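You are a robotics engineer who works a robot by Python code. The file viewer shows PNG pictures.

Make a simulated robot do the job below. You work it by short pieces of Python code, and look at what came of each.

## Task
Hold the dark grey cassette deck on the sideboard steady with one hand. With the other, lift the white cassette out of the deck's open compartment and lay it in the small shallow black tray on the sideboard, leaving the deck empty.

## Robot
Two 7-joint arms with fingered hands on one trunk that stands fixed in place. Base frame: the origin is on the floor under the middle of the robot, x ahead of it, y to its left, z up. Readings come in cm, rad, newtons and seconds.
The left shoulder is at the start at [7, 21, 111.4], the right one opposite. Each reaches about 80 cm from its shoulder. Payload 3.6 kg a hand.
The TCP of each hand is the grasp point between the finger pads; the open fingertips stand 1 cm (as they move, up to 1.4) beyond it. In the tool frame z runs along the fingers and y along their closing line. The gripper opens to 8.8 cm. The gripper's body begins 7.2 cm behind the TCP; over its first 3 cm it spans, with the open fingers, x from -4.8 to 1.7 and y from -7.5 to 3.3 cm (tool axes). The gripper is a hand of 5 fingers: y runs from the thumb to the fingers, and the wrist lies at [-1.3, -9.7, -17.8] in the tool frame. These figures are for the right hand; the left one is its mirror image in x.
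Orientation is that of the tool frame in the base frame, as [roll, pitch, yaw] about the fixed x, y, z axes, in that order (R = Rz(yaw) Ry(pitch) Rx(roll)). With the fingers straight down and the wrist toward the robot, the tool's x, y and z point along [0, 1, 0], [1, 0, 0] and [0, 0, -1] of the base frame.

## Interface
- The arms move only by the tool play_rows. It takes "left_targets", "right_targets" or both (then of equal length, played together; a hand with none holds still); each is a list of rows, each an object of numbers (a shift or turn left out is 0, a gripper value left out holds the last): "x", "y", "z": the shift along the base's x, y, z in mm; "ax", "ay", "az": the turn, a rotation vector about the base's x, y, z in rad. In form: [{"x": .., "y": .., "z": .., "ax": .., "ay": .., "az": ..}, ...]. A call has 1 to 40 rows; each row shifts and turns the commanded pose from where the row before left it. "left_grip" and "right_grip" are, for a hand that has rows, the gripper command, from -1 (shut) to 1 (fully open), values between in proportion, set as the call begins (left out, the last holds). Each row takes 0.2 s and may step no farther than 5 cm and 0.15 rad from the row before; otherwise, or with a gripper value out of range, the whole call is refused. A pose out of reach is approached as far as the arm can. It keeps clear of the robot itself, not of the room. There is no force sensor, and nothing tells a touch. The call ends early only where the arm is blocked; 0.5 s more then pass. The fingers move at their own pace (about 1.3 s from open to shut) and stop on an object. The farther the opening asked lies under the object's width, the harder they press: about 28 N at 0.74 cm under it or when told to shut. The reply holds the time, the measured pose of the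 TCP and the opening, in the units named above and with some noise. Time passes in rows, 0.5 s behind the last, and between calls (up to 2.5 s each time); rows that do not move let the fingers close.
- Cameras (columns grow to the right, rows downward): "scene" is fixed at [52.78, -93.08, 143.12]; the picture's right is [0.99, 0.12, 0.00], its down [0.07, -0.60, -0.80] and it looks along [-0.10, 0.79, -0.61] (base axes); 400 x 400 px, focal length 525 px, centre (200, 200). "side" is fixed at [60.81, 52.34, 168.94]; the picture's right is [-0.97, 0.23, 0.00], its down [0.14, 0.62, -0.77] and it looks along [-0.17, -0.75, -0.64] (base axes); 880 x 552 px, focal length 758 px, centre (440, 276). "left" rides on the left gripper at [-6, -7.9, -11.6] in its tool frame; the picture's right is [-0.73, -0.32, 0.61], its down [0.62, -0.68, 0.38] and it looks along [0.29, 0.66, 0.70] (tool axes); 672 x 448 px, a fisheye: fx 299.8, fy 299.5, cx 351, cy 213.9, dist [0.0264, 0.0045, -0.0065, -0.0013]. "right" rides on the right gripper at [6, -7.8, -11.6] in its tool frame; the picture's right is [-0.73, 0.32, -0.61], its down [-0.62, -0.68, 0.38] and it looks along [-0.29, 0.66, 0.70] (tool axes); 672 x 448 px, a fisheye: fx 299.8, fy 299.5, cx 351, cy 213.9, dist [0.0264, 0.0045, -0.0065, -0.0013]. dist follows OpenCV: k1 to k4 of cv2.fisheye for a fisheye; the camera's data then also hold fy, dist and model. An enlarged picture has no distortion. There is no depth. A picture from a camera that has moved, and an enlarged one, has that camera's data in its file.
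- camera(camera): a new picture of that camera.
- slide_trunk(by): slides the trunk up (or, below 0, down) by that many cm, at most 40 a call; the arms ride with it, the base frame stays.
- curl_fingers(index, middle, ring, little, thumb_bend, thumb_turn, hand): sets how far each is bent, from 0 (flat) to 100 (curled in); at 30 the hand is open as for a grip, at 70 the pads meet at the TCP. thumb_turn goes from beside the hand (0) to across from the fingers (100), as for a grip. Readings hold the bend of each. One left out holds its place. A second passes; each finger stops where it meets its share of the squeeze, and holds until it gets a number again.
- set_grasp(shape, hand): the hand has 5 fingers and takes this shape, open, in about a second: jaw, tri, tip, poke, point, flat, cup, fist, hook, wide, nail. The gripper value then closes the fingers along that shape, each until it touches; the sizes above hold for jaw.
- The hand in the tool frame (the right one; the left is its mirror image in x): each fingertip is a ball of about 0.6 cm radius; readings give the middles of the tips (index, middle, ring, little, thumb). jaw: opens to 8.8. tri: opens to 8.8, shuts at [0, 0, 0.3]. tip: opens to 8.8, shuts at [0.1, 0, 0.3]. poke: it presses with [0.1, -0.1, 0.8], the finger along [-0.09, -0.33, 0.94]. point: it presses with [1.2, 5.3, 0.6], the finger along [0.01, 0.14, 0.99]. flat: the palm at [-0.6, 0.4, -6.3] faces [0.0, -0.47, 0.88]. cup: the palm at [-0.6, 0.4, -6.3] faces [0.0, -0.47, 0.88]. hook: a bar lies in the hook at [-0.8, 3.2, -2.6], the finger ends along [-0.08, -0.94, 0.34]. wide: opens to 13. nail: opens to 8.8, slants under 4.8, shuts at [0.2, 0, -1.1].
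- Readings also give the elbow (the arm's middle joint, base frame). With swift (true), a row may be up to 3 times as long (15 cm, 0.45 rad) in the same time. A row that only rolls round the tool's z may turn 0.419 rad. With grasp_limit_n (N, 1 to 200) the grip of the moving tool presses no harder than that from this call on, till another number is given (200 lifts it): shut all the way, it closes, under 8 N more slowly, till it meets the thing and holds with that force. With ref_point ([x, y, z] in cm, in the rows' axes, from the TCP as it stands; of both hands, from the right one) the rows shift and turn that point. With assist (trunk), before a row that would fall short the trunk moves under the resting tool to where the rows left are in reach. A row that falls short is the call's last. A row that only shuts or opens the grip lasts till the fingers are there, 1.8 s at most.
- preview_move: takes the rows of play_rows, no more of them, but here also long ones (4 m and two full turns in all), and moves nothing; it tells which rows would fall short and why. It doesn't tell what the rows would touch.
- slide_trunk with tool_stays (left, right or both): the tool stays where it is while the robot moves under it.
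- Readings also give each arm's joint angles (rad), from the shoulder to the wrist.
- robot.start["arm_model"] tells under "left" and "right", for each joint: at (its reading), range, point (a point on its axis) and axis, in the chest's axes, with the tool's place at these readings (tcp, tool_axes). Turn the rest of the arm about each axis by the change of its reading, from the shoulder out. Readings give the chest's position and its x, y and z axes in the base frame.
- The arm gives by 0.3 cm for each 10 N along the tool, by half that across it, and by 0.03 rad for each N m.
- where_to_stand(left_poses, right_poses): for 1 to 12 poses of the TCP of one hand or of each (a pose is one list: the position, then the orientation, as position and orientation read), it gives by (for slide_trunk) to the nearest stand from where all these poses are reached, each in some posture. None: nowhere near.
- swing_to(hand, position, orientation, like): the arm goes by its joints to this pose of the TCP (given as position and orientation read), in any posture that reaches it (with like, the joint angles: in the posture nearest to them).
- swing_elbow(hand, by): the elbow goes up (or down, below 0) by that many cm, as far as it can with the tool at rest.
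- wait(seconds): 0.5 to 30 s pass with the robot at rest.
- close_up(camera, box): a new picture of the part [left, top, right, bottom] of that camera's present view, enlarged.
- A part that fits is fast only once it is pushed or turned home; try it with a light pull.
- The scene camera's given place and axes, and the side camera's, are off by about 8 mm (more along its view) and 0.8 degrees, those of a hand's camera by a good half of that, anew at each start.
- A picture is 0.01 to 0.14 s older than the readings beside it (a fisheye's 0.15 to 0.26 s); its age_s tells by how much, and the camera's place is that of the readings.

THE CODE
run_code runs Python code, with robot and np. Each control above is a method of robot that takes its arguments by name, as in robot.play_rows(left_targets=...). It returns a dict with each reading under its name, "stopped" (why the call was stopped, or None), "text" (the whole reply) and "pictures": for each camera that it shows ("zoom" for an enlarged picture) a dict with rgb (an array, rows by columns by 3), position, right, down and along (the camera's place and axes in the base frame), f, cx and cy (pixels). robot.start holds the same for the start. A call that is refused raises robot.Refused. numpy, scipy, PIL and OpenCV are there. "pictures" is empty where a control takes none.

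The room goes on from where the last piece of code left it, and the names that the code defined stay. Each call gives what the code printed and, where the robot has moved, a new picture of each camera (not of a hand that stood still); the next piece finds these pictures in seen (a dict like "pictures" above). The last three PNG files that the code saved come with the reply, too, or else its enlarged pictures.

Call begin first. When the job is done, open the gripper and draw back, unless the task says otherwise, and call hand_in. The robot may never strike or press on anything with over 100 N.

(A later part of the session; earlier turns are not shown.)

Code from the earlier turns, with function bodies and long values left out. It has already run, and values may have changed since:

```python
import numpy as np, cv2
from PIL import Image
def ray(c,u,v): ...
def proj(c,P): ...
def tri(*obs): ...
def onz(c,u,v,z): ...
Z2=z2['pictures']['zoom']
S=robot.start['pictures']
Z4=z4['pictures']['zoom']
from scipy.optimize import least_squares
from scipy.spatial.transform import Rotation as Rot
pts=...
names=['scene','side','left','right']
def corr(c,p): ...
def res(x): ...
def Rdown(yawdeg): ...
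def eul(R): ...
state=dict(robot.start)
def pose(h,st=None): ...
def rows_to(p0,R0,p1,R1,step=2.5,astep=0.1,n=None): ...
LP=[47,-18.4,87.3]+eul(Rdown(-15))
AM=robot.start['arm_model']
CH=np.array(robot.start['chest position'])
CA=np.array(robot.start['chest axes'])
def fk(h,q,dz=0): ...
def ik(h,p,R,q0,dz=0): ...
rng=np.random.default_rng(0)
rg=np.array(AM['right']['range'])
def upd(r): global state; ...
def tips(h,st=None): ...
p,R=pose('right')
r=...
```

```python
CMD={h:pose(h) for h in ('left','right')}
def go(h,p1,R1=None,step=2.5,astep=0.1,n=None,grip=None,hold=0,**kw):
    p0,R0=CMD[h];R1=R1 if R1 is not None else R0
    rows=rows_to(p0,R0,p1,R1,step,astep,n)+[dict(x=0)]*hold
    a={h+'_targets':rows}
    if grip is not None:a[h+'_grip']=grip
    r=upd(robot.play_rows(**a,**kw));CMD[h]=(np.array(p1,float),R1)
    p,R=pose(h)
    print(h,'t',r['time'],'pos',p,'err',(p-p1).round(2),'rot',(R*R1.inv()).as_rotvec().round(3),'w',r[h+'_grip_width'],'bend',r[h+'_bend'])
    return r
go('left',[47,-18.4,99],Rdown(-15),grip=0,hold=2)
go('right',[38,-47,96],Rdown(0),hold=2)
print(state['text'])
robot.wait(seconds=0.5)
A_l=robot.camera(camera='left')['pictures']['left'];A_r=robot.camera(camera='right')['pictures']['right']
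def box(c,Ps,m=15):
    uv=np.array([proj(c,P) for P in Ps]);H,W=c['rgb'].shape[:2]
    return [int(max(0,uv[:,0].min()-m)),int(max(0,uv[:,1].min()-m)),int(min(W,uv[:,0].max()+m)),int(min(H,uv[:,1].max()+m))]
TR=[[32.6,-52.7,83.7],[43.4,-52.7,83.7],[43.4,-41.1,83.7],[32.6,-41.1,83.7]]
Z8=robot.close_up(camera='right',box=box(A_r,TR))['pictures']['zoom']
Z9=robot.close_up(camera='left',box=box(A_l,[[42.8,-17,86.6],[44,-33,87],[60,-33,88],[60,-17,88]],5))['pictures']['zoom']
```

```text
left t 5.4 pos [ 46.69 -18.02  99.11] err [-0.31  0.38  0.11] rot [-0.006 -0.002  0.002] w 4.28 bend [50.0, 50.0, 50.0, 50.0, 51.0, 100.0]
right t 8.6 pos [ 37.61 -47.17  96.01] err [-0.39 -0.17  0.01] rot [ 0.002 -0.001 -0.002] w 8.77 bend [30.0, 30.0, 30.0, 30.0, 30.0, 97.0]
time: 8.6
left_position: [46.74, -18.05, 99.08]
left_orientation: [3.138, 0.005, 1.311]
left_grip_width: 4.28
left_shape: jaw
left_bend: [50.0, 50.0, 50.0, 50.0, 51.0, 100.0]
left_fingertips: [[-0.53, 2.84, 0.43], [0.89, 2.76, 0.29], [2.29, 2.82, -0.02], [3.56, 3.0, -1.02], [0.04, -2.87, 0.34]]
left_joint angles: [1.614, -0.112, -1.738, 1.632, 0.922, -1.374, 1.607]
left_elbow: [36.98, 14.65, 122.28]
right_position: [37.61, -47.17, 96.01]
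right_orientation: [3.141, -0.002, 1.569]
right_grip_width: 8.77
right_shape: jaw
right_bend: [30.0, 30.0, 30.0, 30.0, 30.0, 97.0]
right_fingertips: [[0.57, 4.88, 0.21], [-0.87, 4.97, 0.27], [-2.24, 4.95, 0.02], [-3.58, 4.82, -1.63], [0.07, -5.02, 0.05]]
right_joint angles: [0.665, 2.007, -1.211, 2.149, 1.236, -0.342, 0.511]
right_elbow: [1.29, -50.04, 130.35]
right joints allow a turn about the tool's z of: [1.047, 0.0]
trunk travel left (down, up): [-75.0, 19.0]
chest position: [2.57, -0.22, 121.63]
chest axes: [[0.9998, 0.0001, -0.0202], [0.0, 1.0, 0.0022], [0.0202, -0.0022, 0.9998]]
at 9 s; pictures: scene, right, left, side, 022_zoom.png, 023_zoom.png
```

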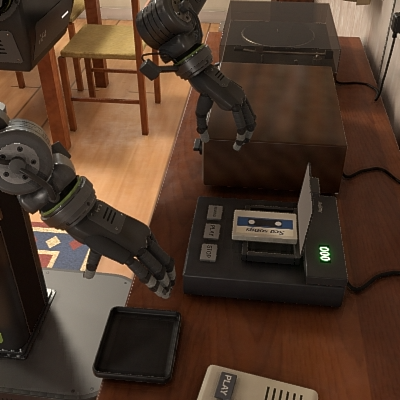

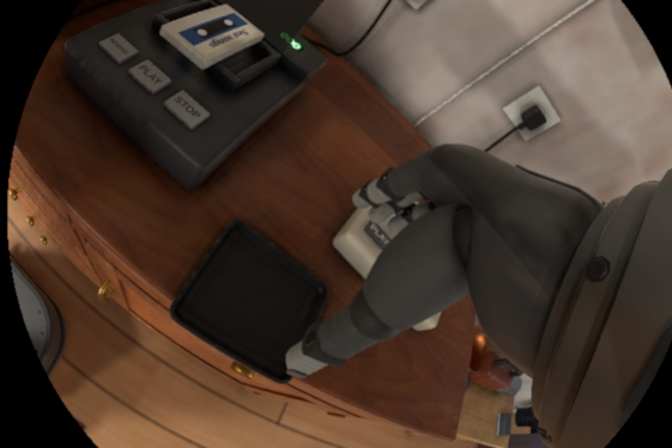

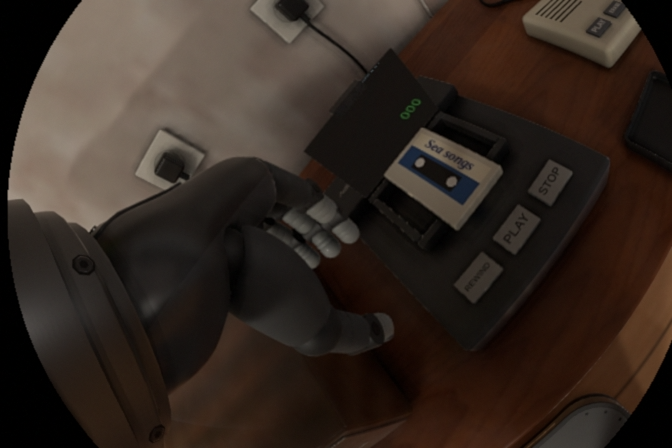

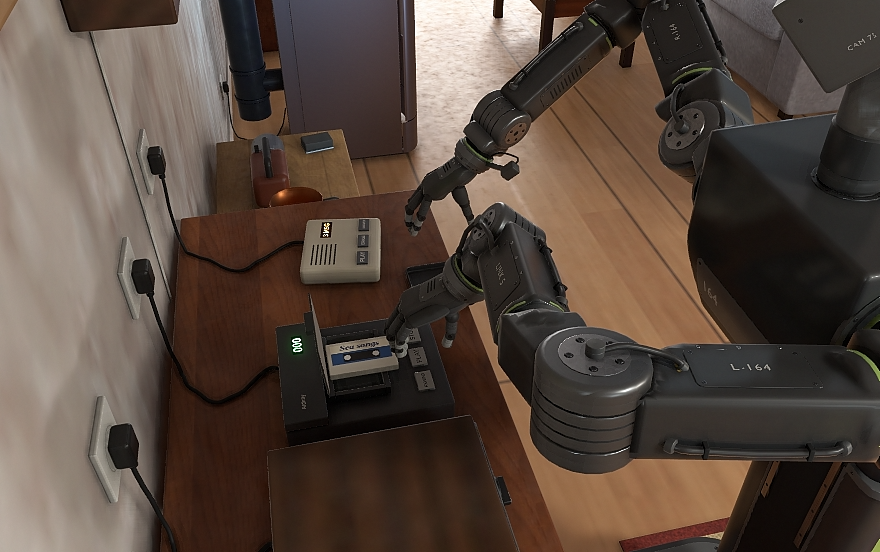

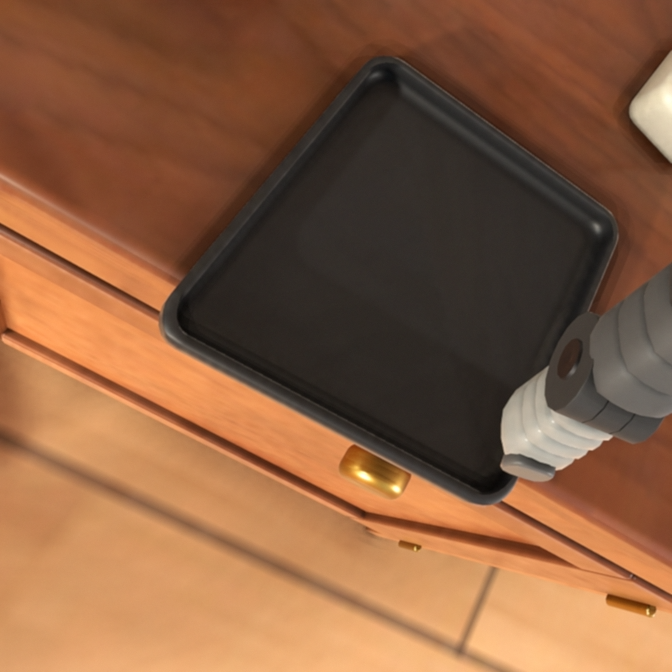

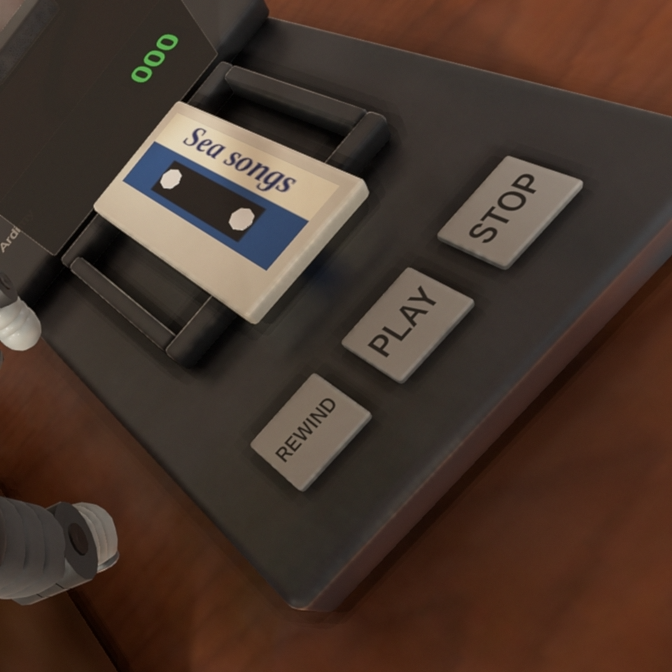

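```python
Z8['name']='right';Z9['name']='left';A_l['name']='left';A_r['name']='right'
Z10=robot.close_up(camera='right',box=[60,0,330,195])['pictures']['zoom'];Z10['name']='right'
Z11=robot.close_up(camera='left',box=[290,180,420,360])['pictures']['zoom'];Z11['name']='left'
def corr(c,p):
    d=dict(c);M=np.array([c['right'],c['down'],c['along']]).T
    R=Rot.from_rotvec(M@p[3:]).as_matrix()
    d['position']=c['position']+M@p[:3]
    for k in ('right','down','along'): d[k]=R@c[k]
    return d
def draw(c,Ps,name,rad=None,scale=1,lines=None):
    im=cv2.resize(np.ascontiguousarray(c['rgb']),None,fx=scale,fy=scale,interpolation=cv2.INTER_CUBIC)
    for P in Ps:
        u=proj(c,P)*scale
        rr=3 if rad is None else int(rad*c['f']*scale/((np.array(P)-c['position'])@c['along']))
        cv2.circle(im,(int(round(u[0])),int(round(u[1]))),rr,(0,255,0),1)
    for Lp in (lines or []):
        uv=np.array([proj(c,P)*scale for P in Lp]).round().astype(np.int32)
        cv2.polylines(im,[uv],True,(255,0,0),1)
    Image.fromarray(im).save(name)
draw(Z11,tips('left'),'a.png',0.6)
draw(Z8,tips('right'),'b.png',0.6)
Image.fromarray(Z10['rgb']).save('c.png')
```

```text
at 9 s; pictures: a.png, b.png, c.png
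```

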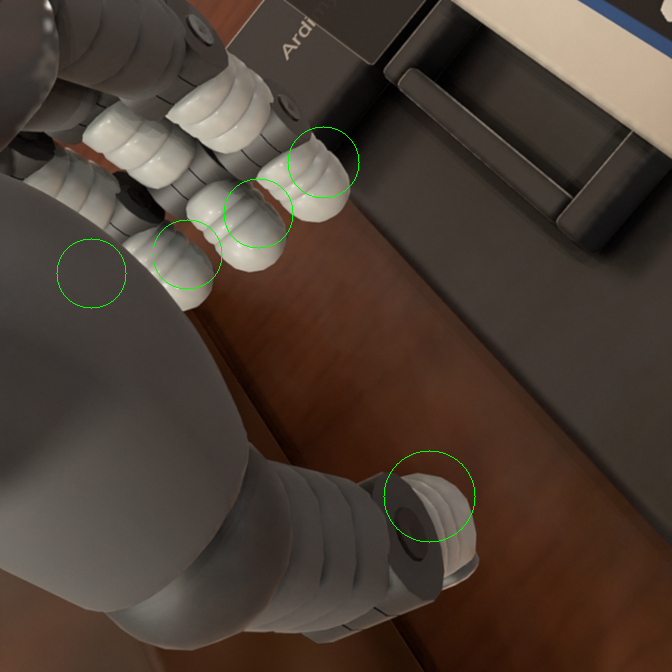

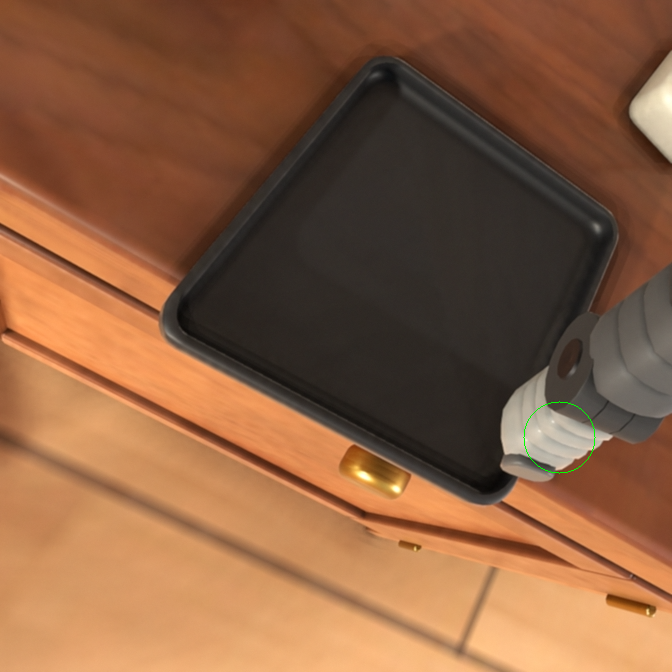

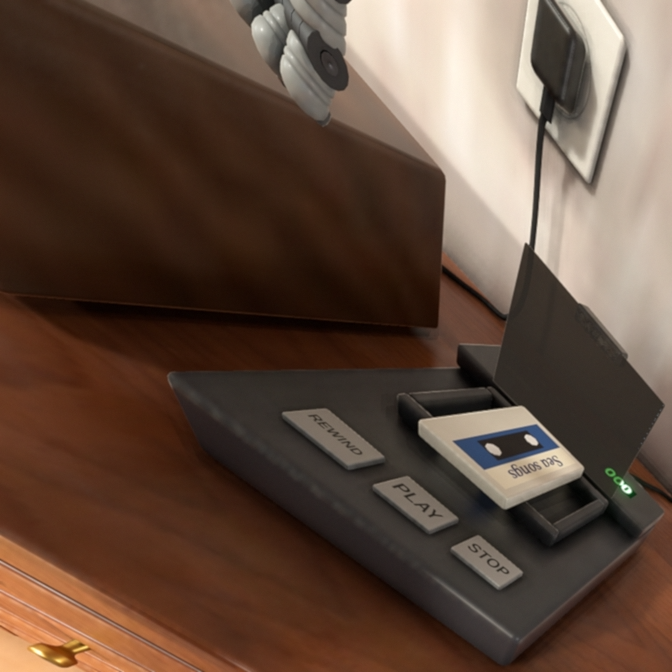

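```python
Z12=robot.close_up(camera='right',box=[280,170,440,390])['pictures']['zoom'];Z12['name']='right'
Z13=robot.close_up(camera='scene',box=[70,110,270,310])['pictures']['zoom'];Z13['name']='scene'
Z14=robot.close_up(camera='side',box=[360,190,500,370])['pictures']['zoom'];Z14['name']='side'
TL1=tips('left');TR1=tips('right')
draw(Z12,TR1,'a.png',0.6)
draw(Z13,list(TL1)+list(TR1),'b.png',0.6,scale=2)
draw(Z14,list(TL1)+list(TR1),'c.png',0.6,scale=2)
for c in (Z12,Z13,Z14): print([proj(c,t).round(0).tolist() for t in list(TL1)+list(TR1)])
```

```text
[[-642.0, -1350.0], [-719.0, -1458.0], [-790.0, -1582.0], [-865.0, -1790.0], [-1392.0, -1835.0], [347.0, 97.0], [390.0, 135.0], [438.0, 168.0], [531.0, 183.0], [180.0, 565.0]]
[[328.0, 66.0], [332.0, 56.0], [338.0, 45.0], [346.0, 28.0], [265.0, 49.0], [187.0, 321.0], [185.0, 338.0], [180.0, 352.0], [172.0, 349.0], [33.0, 311.0]]
[[355.0, 453.0], [354.0, 473.0], [350.0, 492.0], [343.0, 497.0], [486.0, 463.0], [386.0, 122.0], [380.0, 108.0], [375.0, 90.0], [372.0, 51.0], [564.0, 90.0]]
at 9 s; pictures: a.png, b.png, c.png
```

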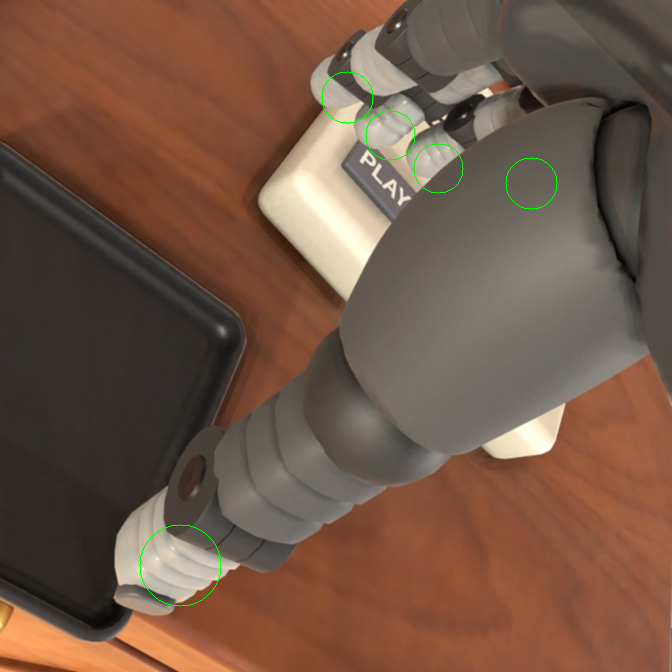

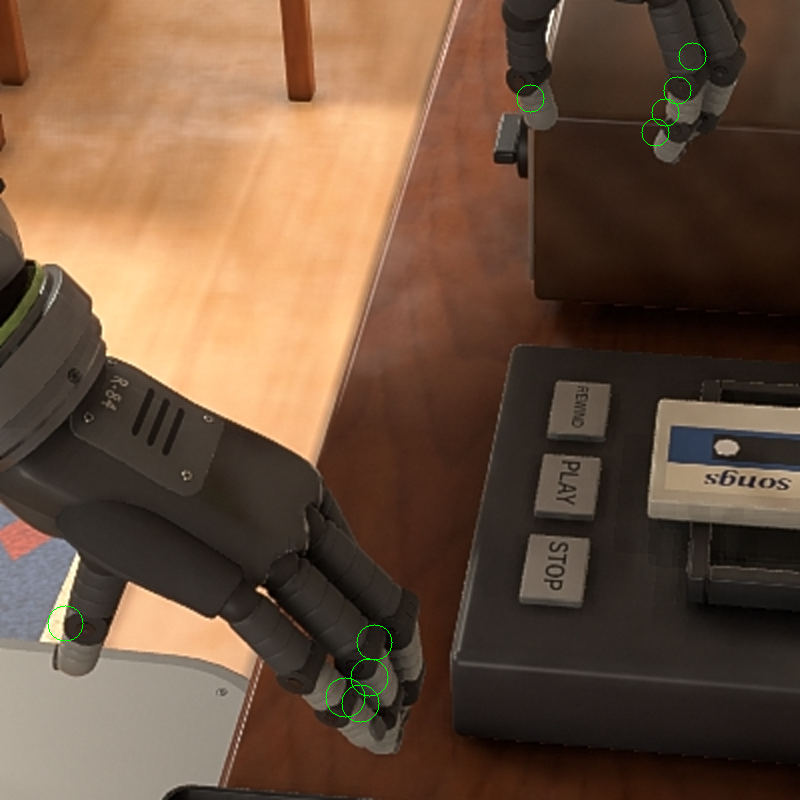

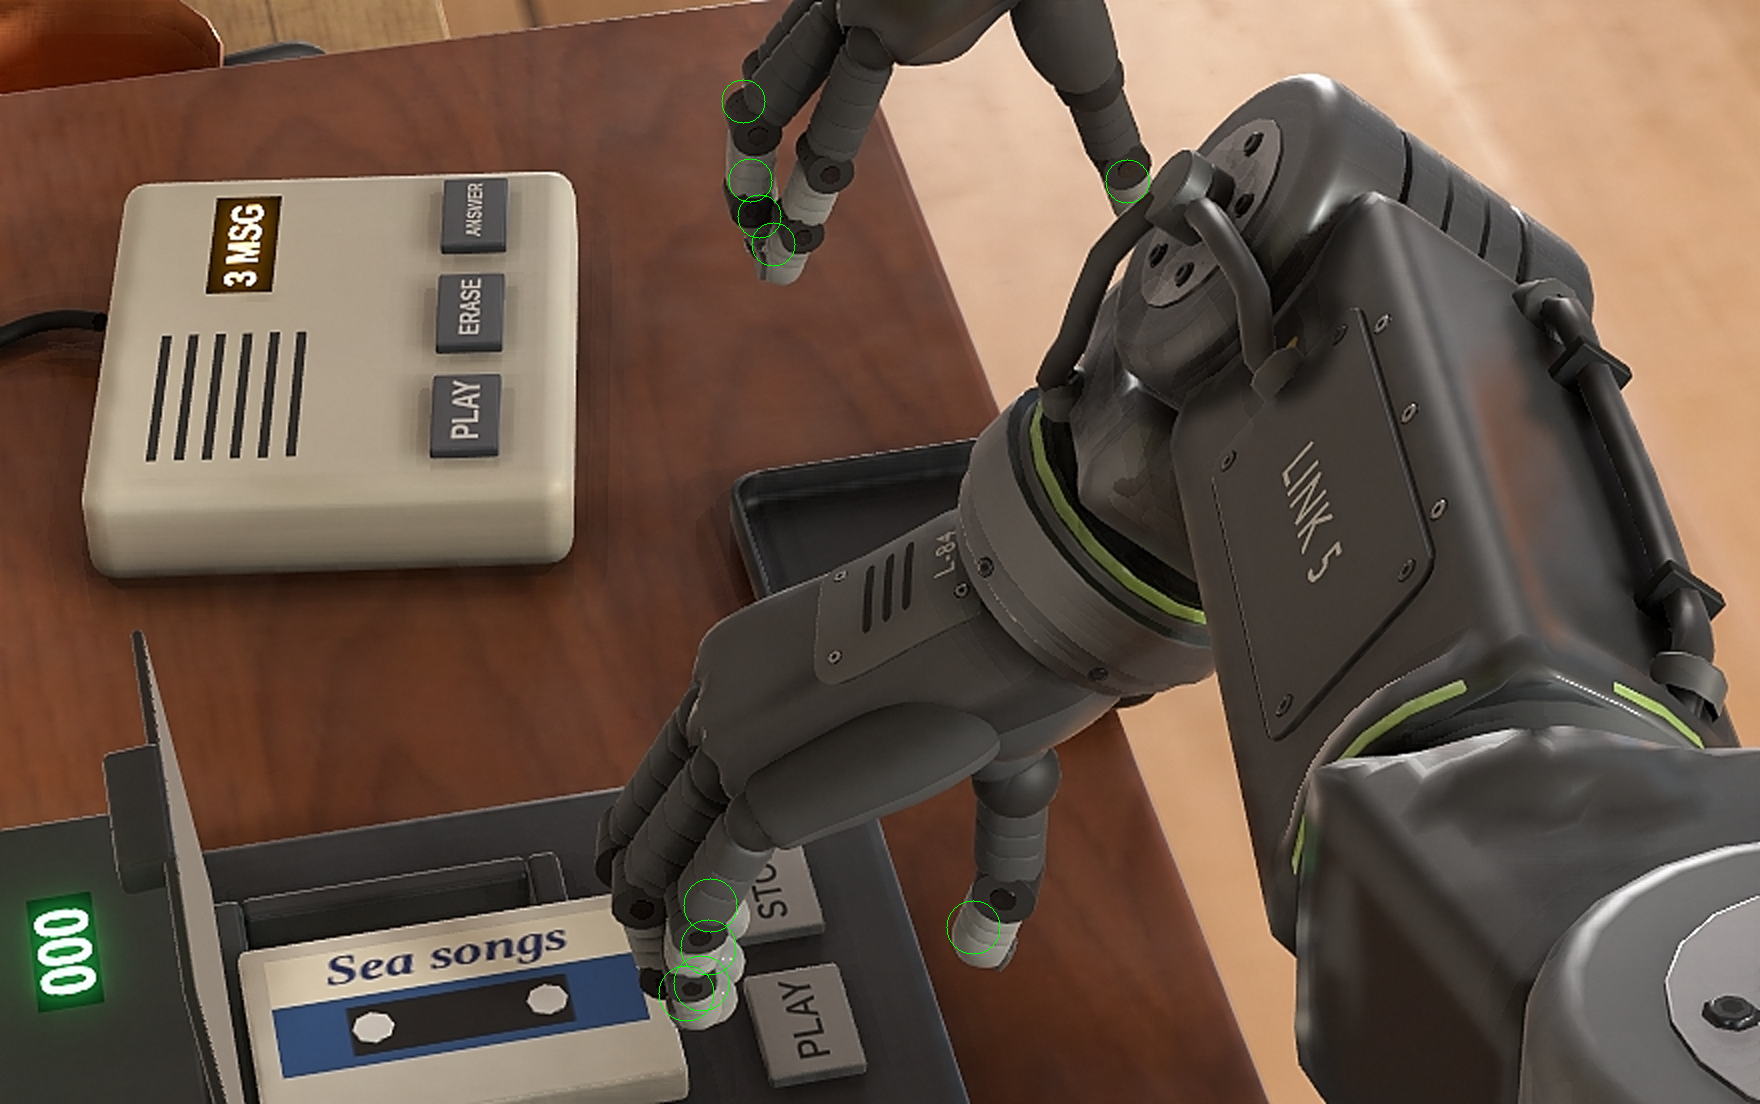

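```python
known=[(Z11,316,190,TL1[0],.08),(Z11,251,239,TL1[1],.08),(Z11,181,279,TL1[2],.08),(Z11,433,522,TL1[4],.15),
(Z12,335,85,TR1[0],.08),(Z12,378,127,TR1[1],.1),(Z12,156,568,TR1[4],.12),
(Z13,270,57.5,TL1[4],.15),(Z13,334.5,74,TL1[0],.15),(Z13,37.5,328,TR1[4],.15),
(Z14,492,472,TL1[4],.15),(Z14,391,131.5,TR1[0],.15),(Z14,353,503,TL1[2],.2),(Z2,546,104,tips('left',robot.start)[4],.15)]
add={'cas -x-y':[(Z9,363,180),(Z10,504,497)],'cas -x+y':[(Z9,252,321),(Z10,419,421)],'cas +x+y':[(Z9,94,208),(Z10,523,406)],'cas +x-y':[(Z9,179,101),(Z10,583,465)],
'hub -x':[(Z9,242,219),(Z10,493,449.5)],'hub +x':[(Z9,171,179.5),(Z10,531,440)],
'STOP':[(Z9,508,210),(Z10,486,559.5)],'PLAY':[(Z9,406,322),(Z10,414,504)],'REW':[(Z9,309,430),(Z10,331,436.5)],
'deck -x+y':[(Z9,297,604),(Z10,170,375)],'deck -x-y':[(Z10,514,641)],'lid top +y':[(Z10,528,244)],'lid top -y':[(Z10,664,406)],
'tray +x+y':[(Z8,383,58)],'tray -x+y':[(Z8,163,328)],'tray +x-y':[(Z8,617,225)],'tray -x-y':[(Z8,497,500)],'box +x-y bot':[(Z10,437,327)],'box +x-y top':[(Z10,444,176)]}
for k,v in add.items(): pts[k]+=v
pts.pop('box -x-y top');keys=list(pts)
def res(x):
    cp={n:x[6*i:6*i+6] for i,n in enumerate(names)};r=[]
    for n in names:
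        s=1 if n in('scene','side') else .55
        r+=list(cp[n][:3]/(np.array([0.6,0.6,1.2])*s))+list(cp[n][3:]/(0.010*s))
    for j,k in enumerate(keys):
        P=x[24+3*j:27+3*j]
        for c,u,v in pts[k]:
            o,d=ray(corr(c,cp[c['name']]),u,v)
            r+=list(np.cross(d,P-o)/(0.3 if k.startswith(('tray','box')) else 0.15))
    for c,u,v,P,s in known:
        o,d=ray(corr(c,cp[c['name']]),u,v); r+=list(np.cross(d,P-o)/s)
    return np.array(r)
x0=np.r_[np.zeros(24),np.concatenate([tri(*pts[k])[0] for k in keys])]
sol=least_squares(res,x0,loss='soft_l1')
CP={n:sol.x[6*i:6*i+6] for i,n in enumerate(names)}
def C(c,n=None): return corr(c,CP[n or c['name']])
for n in names: print(n,CP[n].round(3))
for j,k in enumerate(keys): print(k,tri(*[(C(c),u,v) for c,u,v in pts[k]]))
for c,u,v,P,s in known: print(c['name'],(proj(C(c),P)-[u,v]).round(1))
```

```text
scene [-0.35  -0.34   1.559  0.006 -0.002  0.013]
side [-0.176 -0.031 -0.035  0.003 -0.    -0.001]
left [ 0.089 -0.429  0.067 -0.001  0.     0.001]
right [ 0.228  0.112  0.068 -0.005  0.004 -0.003]
cas -x-y (array([ 49.52, -30.13,  89.49]), [0.2, 0.03, 0.06, 0.21, 0.05, 0.06])
cas -x+y (array([ 49.54, -23.87,  89.32]), [0.06, 0.04, 0.05, 0.07, 0.16, 0.13])
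cas +x+y (array([ 59.45, -23.97,  89.39]), [0.06, 0.09, 0.02, 0.04, 0.06, 0.08])
cas +x-y (array([ 59.36, -30.21,  89.46]), [0.13, 0.03, 0.07, 0.06, 0.05, 0.1])
hub -x (array([ 52.37, -26.87,  89.54]), [0.02, 0.02, 0.05, 0.01, 0.04, 0.05])
hub +x (array([ 56.59, -26.89,  89.52]), [0.02, 0.04, 0.02, 0.03, 0.06, 0.05])
STOP (array([ 46.02, -32.01,  87.29]), [0.04, 0.07, 0.07, 0.05, 0.05, 0.06])
PLAY (array([ 46.03, -26.99,  87.25]), [0.07, 0.09, 0.04, 0.06, 0.05, 0.16])
REW (array([ 46.05, -21.98,  87.24]), [0.07, 0.07, 0.04, 0.05, 0.05, 0.16])
deck -x+y (array([ 42.82, -17.32,  86.77]), [0.09, 0.09, 0.11, 0.03, 0.06, 0.09])
deck -x-y (array([ 42.68, -36.83,  86.71]), [0.04, 0.08, 0.17, 0.09])
deck +x-y top (array([ 66.4 , -37.03,  88.34]), [0.06, 0.08, 0.09])
deck +x+y top (array([ 66.43, -17.15,  88.22]), [0.12, 0.12, 0.16])
lid top +y (array([ 60.81, -21.08,  97.45]), [0.03, 0.03, 0.04, 0.08])
lid top -y (array([ 60.69, -33.19,  97.51]), [0.15, 0.04, 0.02, 0.03, 0.12])
tray +x+y (array([ 42.92, -41.68,  83.78]), [0.14, 0.14, 0.06, 0.14])
tray -x+y (array([ 32.9 , -41.72,  83.81]), [0.1, 0.06, 0.05, 0.17])
tray +x-y (array([ 42.97, -52.52,  83.84]), [0.13, 0.06, 0.13])
tray -x-y (array([ 33.05, -52.57,  83.78]), [0.02, 0.09, 0.09])
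box -x-y bot (array([42.81, -8.97, 83.55]), [0.02, 0.02])
box +x-y bot (array([68.46, -9.03, 83.22]), [0.07, 0.05, 0.02])
box +x-y top (array([68.34, -9.07, 93.64]), [0.11, 0.02, 0.15, 0.16, 0.15])
deck -x-y bot (array([ 42.8 , -36.92,  82.89]), [0.11, 0.11])
left [ 1.4 -2.9]
left [ 1.2 -0.2]
left [0.3 0.7]
left [-9.8  8.1]
right [-1.3  3.1]
right [-0.1 -0.8]
right [  3.2 -13.2]
scene [ 0.1 -1. ]
scene [-0.4 -0.9]
scene [-0.5  0.8]
side [-0.6  0.3]
side [-0.1 -0.6]
side [ 2.4 -2.5]
side [-0.4  1.2]
at 9 s; pictures: none, as the robot has not moved
```

```python
def ortho(c,x0,x1,y0,y1,z,s=50,name=None,gain=1.0):
    # picture: right = +x, up = +y
    xs=np.arange(x0,x1,1/s);ys=np.arange(y1,y0,-1/s)
    X,Y=np.meshgrid(xs,ys);D=np.stack([X,Y,np.full_like(X,z)],-1)-c['position']
    x,y,w=D@c['right'],D@c['down'],D@c['along']
    if c.get('model')=='fisheye':
        r=np.hypot(x,y); th=np.arctan2(r,w); k=c['dist'];thd=th*(1+k[0]*th**2+k[1]*th**4+k[2]*th**6+k[3]*th**8)
        u=c['cx']+c['f']*thd*x/r;v=c['cy']+c['fy']*thd*y/r
    else: u=c['cx']+c['f']*x/w;v=c['cy']+c['f']*y/w
    im=cv2.remap(np.ascontiguousarray(c['rgb']),u.astype('f4'),v.astype('f4'),cv2.INTER_CUBIC)
    im=(255*(im/255.)**(1/gain)).astype('u1')
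    for gx in range(int(np.ceil(x0)),int(x1)+1):
        px=int((gx-x0)*s);cv2.line(im,(px,0),(px,10),(0,255,0),1);cv2.putText(im,str(gx),(px-9,22),0,.4,(0,255,0))
        for gy in range(int(np.ceil(y0)),int(y1)+1): cv2.circle(im,(px,int((y1-gy)*s)),1,(0,255,0),-1)
    for gy in range(int(np.ceil(y0)),int(y1)+1):
        py=int((y1-gy)*s);cv2.putText(im,str(gy),(2,py+4),0,.4,(0,255,0))
    if name: Image.fromarray(im).save(name)
    return im
ortho(C(Z8),31,45,-54,-40,83.85,name='a.png',gain=1.6)
ortho(C(Z4),31,45,-54,-40,83.85,name='b.png',gain=1.6)
ortho(C(Z9),42,62,-35,-16,88.2,s=45,name='c.png',gain=1.6);
```

```text
at 9 s; pictures: a.png, b.png, c.png
```

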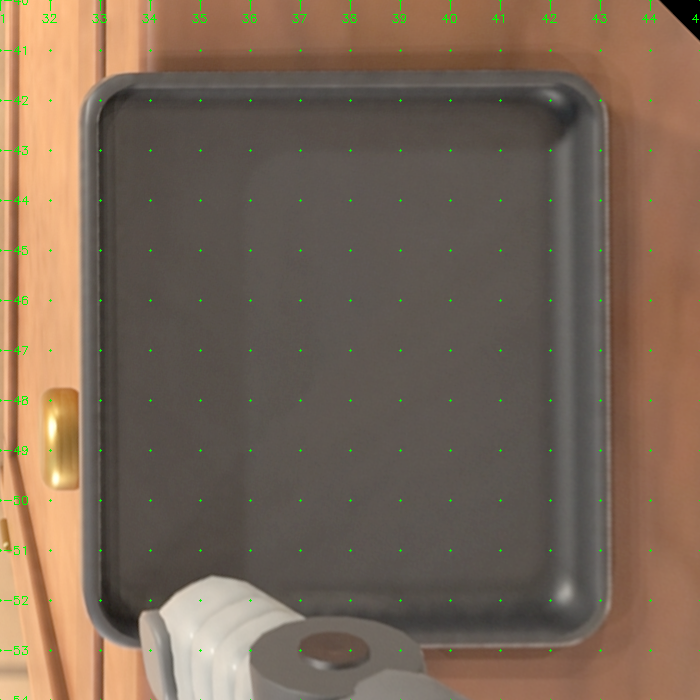

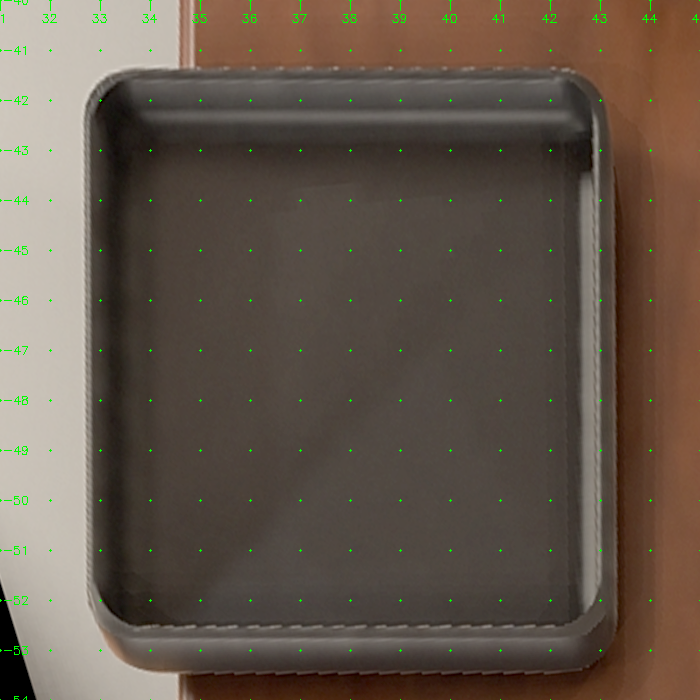

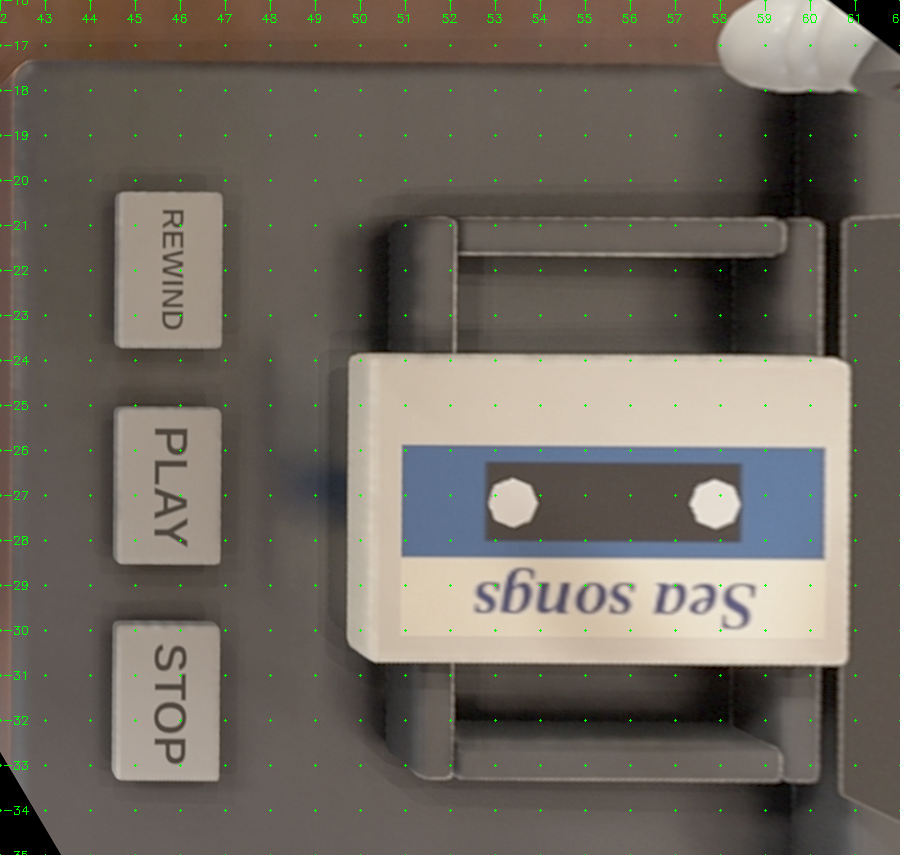

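```python
def sync(h):
    CMD[h]=pose(h)
r=upd(robot.set_grasp(shape='tri',hand='right'));print(r['right_fingertips'],r['right_bend'])
r=upd(robot.play_rows(right_targets=[dict(x=0)],right_grip=0.45));print(r['right_grip_width'],r['right_fingertips'],r['right_bend'])
sync('left');sync('right')
go('left',[46.8,-18.7,92],Rdown(-10),step=1.5)
go('left',[46.8,-18.7,88.8],Rdown(-10),step=0.8,hold=2)
print(tips('left'))
```

```text
[[0.72, 4.88, 0.2], [-0.7, 5.04, 0.29], [-2.07, -0.7, -4.16], [-3.05, -0.65, -4.56], [0.07, -5.02, 0.05]] [31.0, 30.0, 92.0, 91.0, 30.0, 97.0]
6.28 [[0.7, 3.69, 0.36], [-0.67, 3.8, 0.37], [-2.04, -0.69, -4.53], [-2.94, -0.68, -5.21], [-0.03, -3.7, 0.32]] [41.0, 41.0, 95.0, 96.0, 42.0, 99.0]
left t 12.7 pos [ 46.73 -18.73  92.  ] err [-0.07 -0.03  0.  ] rot [ 0.003  0.    -0.006] w 4.28 bend [50.0, 50.0, 50.0, 50.0, 51.0, 100.0]
left t 14.2 pos [ 46.8  -18.61  88.86] err [0.   0.09 0.06] rot [ 0.003  0.    -0.006] w 4.28 bend [50.0, 50.0, 50.0, 50.0, 51.0, 100.0]
[[ 49.5  -19.64  88.43]
 [ 49.68 -18.23  88.57]
 [ 49.99 -16.86  88.89]
 [ 50.39 -15.65  89.89]
 [ 43.98 -18.05  88.52]]
at 14 s; pictures: scene, right, left, side
```

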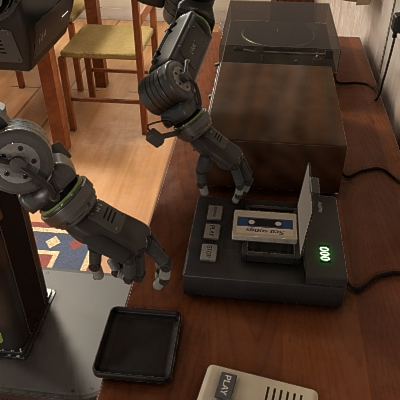

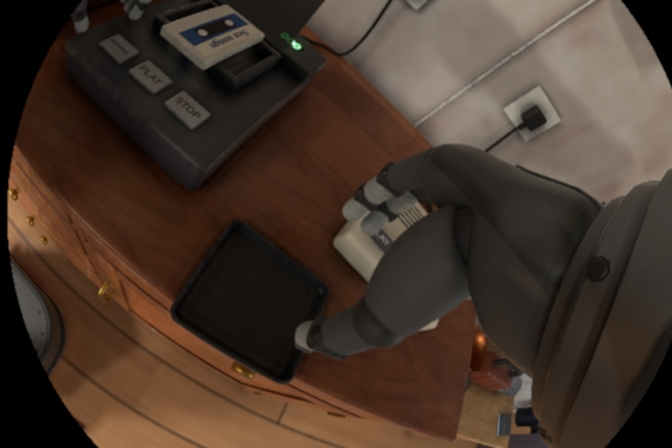

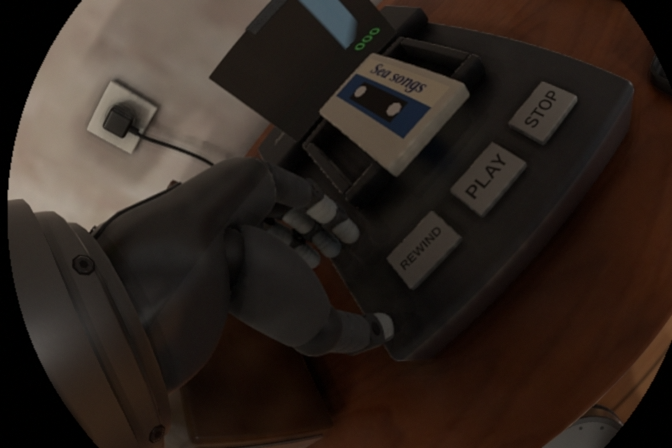

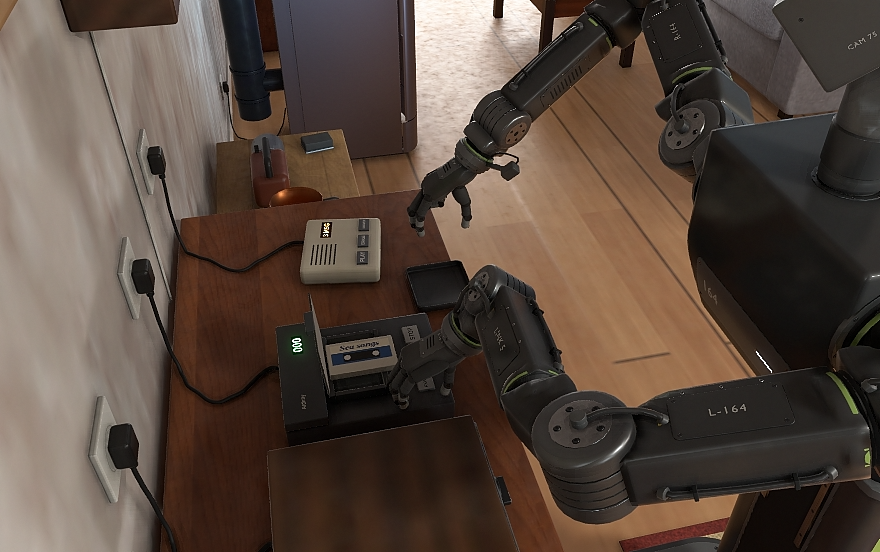

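```python
for z in (88.3,88.0,87.8,87.6,87.4):
    r=go('left',[46.8,-18.8,z],n=1,hold=1)
    print('   ',tips('left')[:,2],r['left_fingertips'][0],r['left_fingertips'][4])
    if r['left_position'][2]-z>0.3: break
```

```text
left t 14.9 pos [ 46.79 -18.83  88.33] err [-0.01 -0.03  0.03] rot [ 0.001  0.    -0.006] w 4.28 bend [50.0, 50.0, 50.0, 50.0, 51.0, 100.0]
    [87.9  88.04 88.35 89.35 87.99] [-0.53, 2.84, 0.43] [0.04, -2.87, 0.34]
left t 15.5 pos [ 46.83 -18.86  87.93] err [ 0.03 -0.06 -0.07] rot [ 0.003  0.002 -0.006] w 4.28 bend [50.0, 50.0, 50.0, 50.0, 51.0, 100.0]
    [87.49 87.64 87.95 88.95 87.6 ] [-0.53, 2.84, 0.43] [0.04, -2.87, 0.34]
left t 16.1 pos [ 46.84 -18.91  87.9 ] err [ 0.04 -0.11  0.1 ] rot [ 0.002 -0.001 -0.004] w 4.35 bend [50.0, 50.0, 50.0, 50.0, 51.0, 100.0]
    [87.62 87.61 87.93 88.93 87.56] [-0.49, 2.87, 0.28] [0.04, -2.87, 0.34]
left t 16.7 pos [ 46.85 -18.9   87.88] err [ 0.05 -0.1   0.28] rot [ 0.001 -0.001 -0.004] w 4.42 bend [50.0, 50.0, 50.0, 50.0, 50.0, 100.0]
    [87.6  87.59 87.9  88.91 87.54] [-0.49, 2.87, 0.28] [0.04, -2.87, 0.34]
left t 17.3 pos [ 46.86 -18.9   87.88] err [ 0.06 -0.1   0.48] rot [-0.001 -0.002 -0.005] w 4.32 bend [50.0, 50.0, 50.0, 50.0, 50.0, 100.0]
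    [87.56 87.6  87.91 88.9  87.59] [-0.41, 2.8, 0.33] [0.01, -2.79, 0.28]
at 17 s; pictures: scene, left, side
```

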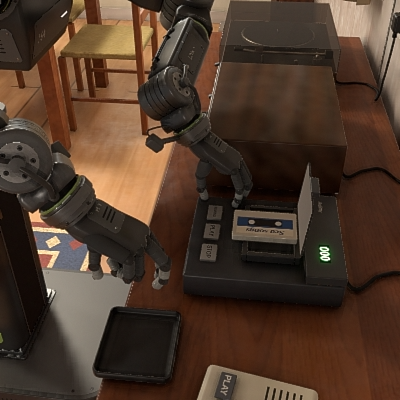

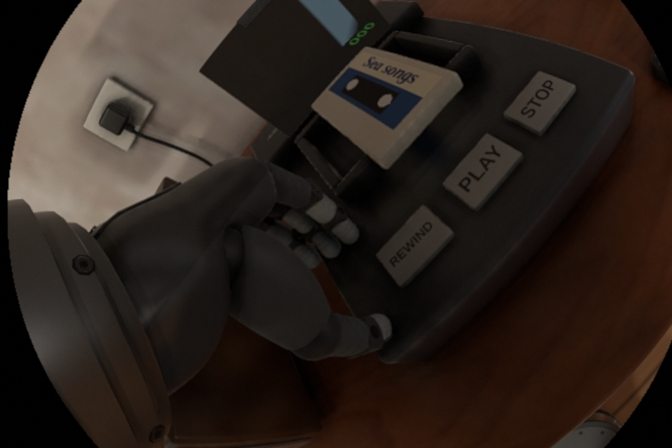

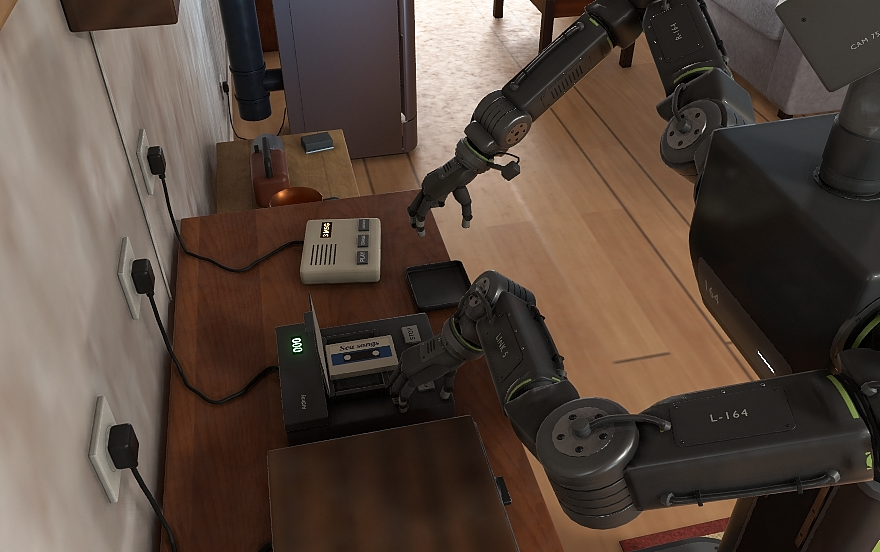

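```python
p,R=CMD['right']
W1=np.array([49,-38,100.]);W2=np.array([54.2,-27,97.])
rows=rows_to(p,R,W1,Rdown(90))+rows_to(W1,Rdown(90),W2,Rdown(90))+rows_to(W2,Rdown(90),[54.3,-27,89.4],Rdown(90))
t=robot.preview_move(right_targets=rows)['text'];print(t)
if t.startswith('every'):
    go('right',W1,Rdown(90),grip=0.85,hold=1)
    print(state['left_position'],state['right_joint angles'])
    go('right',[53.5,-27,97],Rdown(90),step=1.5,hold=2)
    print(state['text'])
```

```text
every row is in reach
right fingertips at the last pose, as now bent (base frame): [[53.6, -23.2, 89.1], [55.0, -23.1, 89.1], [56.4, -27.5, 94.0], [57.4, -27.6, 94.6], [54.3, -30.7, 89.1]]
right t 21.4 pos [ 49.   -37.86  99.97] err [ 0.    0.14 -0.03] rot [ 0.006 -0.006  0.007] w 8.11 bend [32.0, 33.0, 95.0, 96.0, 33.0, 98.0]
[46.85, -18.86, 87.95] [1.463, 1.272, -1.531, 1.442, 2.194, -1.398, -1.496]
right t 23.8 pos [ 53.59 -27.    97.05] err [0.09 0.   0.05] rot [ 0.008 -0.006  0.005] w 8.11 bend [32.0, 33.0, 95.0, 96.0, 33.0, 98.0]
time: 23.8
left_position: [46.76, -18.89, 87.83]
left_orientation: [3.139, -0.002, 1.391]
left_grip_width: 4.47
left_shape: jaw
left_bend: [50.0, 50.0, 50.0, 50.0, 50.0, 100.0]
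left_fingertips: [[-0.68, 2.93, 0.33], [0.89, 2.76, 0.29], [2.29, 2.82, -0.02], [3.56, 3.0, -1.02], [-0.01, -2.82, 0.16]]
left_joint angles: [1.215, -0.169, -1.73, 1.424, 0.559, -1.4, 1.574]
left_elbow: [34.75, 12.68, 111.05]
right_position: [53.59, -27.0, 97.05]
right_orientation: [3.134, 0.006, -3.137]
right_grip_width: 8.11
right_shape: tri
right_bend: [32.0, 33.0, 95.0, 96.0, 33.0, 98.0]
right_fingertips: [[0.69, 4.62, 0.27], [-0.74, 4.73, 0.35], [-2.04, -0.69, -4.53], [-3.15, -0.72, -5.2], [0.0, -4.66, 0.16]]
right_joint angles: [1.457, 1.037, -1.606, 1.463, 2.154, -1.185, -1.321]
right_elbow: [24.94, -45.79, 119.82]
right joints allow a turn about the tool's z of: [3.316, -0.349]
trunk travel left (down, up): [-75.0, 19.0]
chest position: [2.46, -0.22, 122.09]
chest axes: [[0.9998, 0.0, -0.0198], [0.0, 1.0, 0.0014], [0.0198, -0.0014, 0.9998]]
at 24 s; pictures: scene, right, side
```

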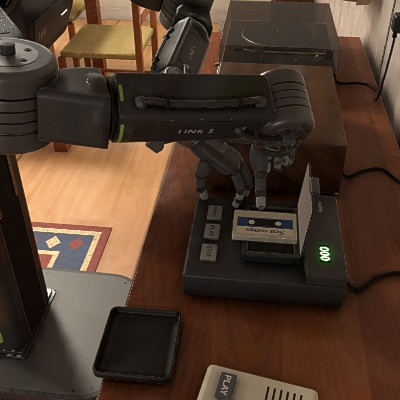

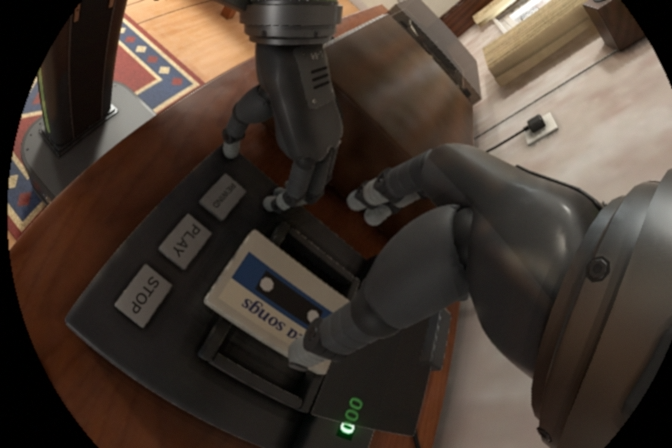

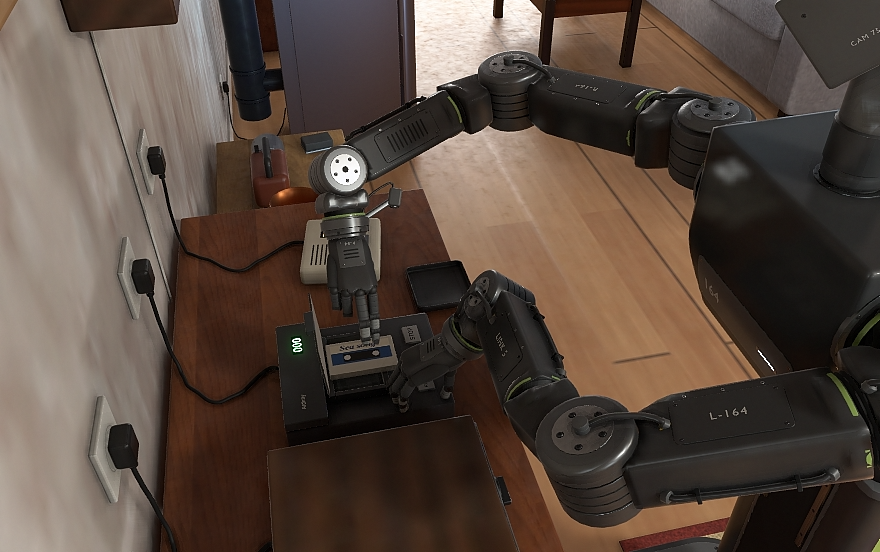

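```python
Rp=Rot.from_rotvec([-0.006,0.005,-0.005])*Rdown(90)
go('right',[54.15,-27,92.3],Rp,step=1.0,grip=0.74,hold=3)
print(tips('right'),state['left_position'])
c=robot.camera(camera='right')['pictures']['right'];c['name']='right'
CAS=[[49.47,-30.22,89.5],[59.47,-30.22,89.5],[59.47,-23.82,89.5],[49.47,-23.82,89.5]]
Z15=robot.close_up(camera='right',box=box(C(c),CAS,25))['pictures']['zoom'];Z15['name']='right'
ortho(C(Z15),47,62,-35,-19,89.5,name='a.png',gain=1.3)
c=robot.camera(camera='left')['pictures']['left'];c['name']='left'
Z16=robot.close_up(camera='left',box=[230,0,500,220])['pictures']['zoom'];Z16['name']='left'
draw(C(Z16),tips('right'),'b.png',0.6,lines=[CAS])
Z17=robot.close_up(camera='scene',box=[190,140,330,280])['pictures']['zoom'];Z17['name']='scene'
draw(C(Z17),tips('right'),'c.png',0.6,scale=2,lines=[CAS])
```

```text
right t 26.5 pos [ 54.09 -26.88  92.28] err [-0.06  0.12 -0.02] rot [ 0.005 -0.003  0.001] w 7.71 bend [35.0, 35.0, 95.0, 96.0, 37.0, 98.0]
[[ 53.41 -22.83  91.76]
 [ 54.84 -22.54  91.95]
 [ 56.18 -27.5   96.97]
 [ 57.25 -27.61  97.47]
 [ 54.05 -31.39  92.09]] [46.74, -18.87, 87.86]
at 26 s; pictures: scene, right, side, a.png, b.png, c.png
```

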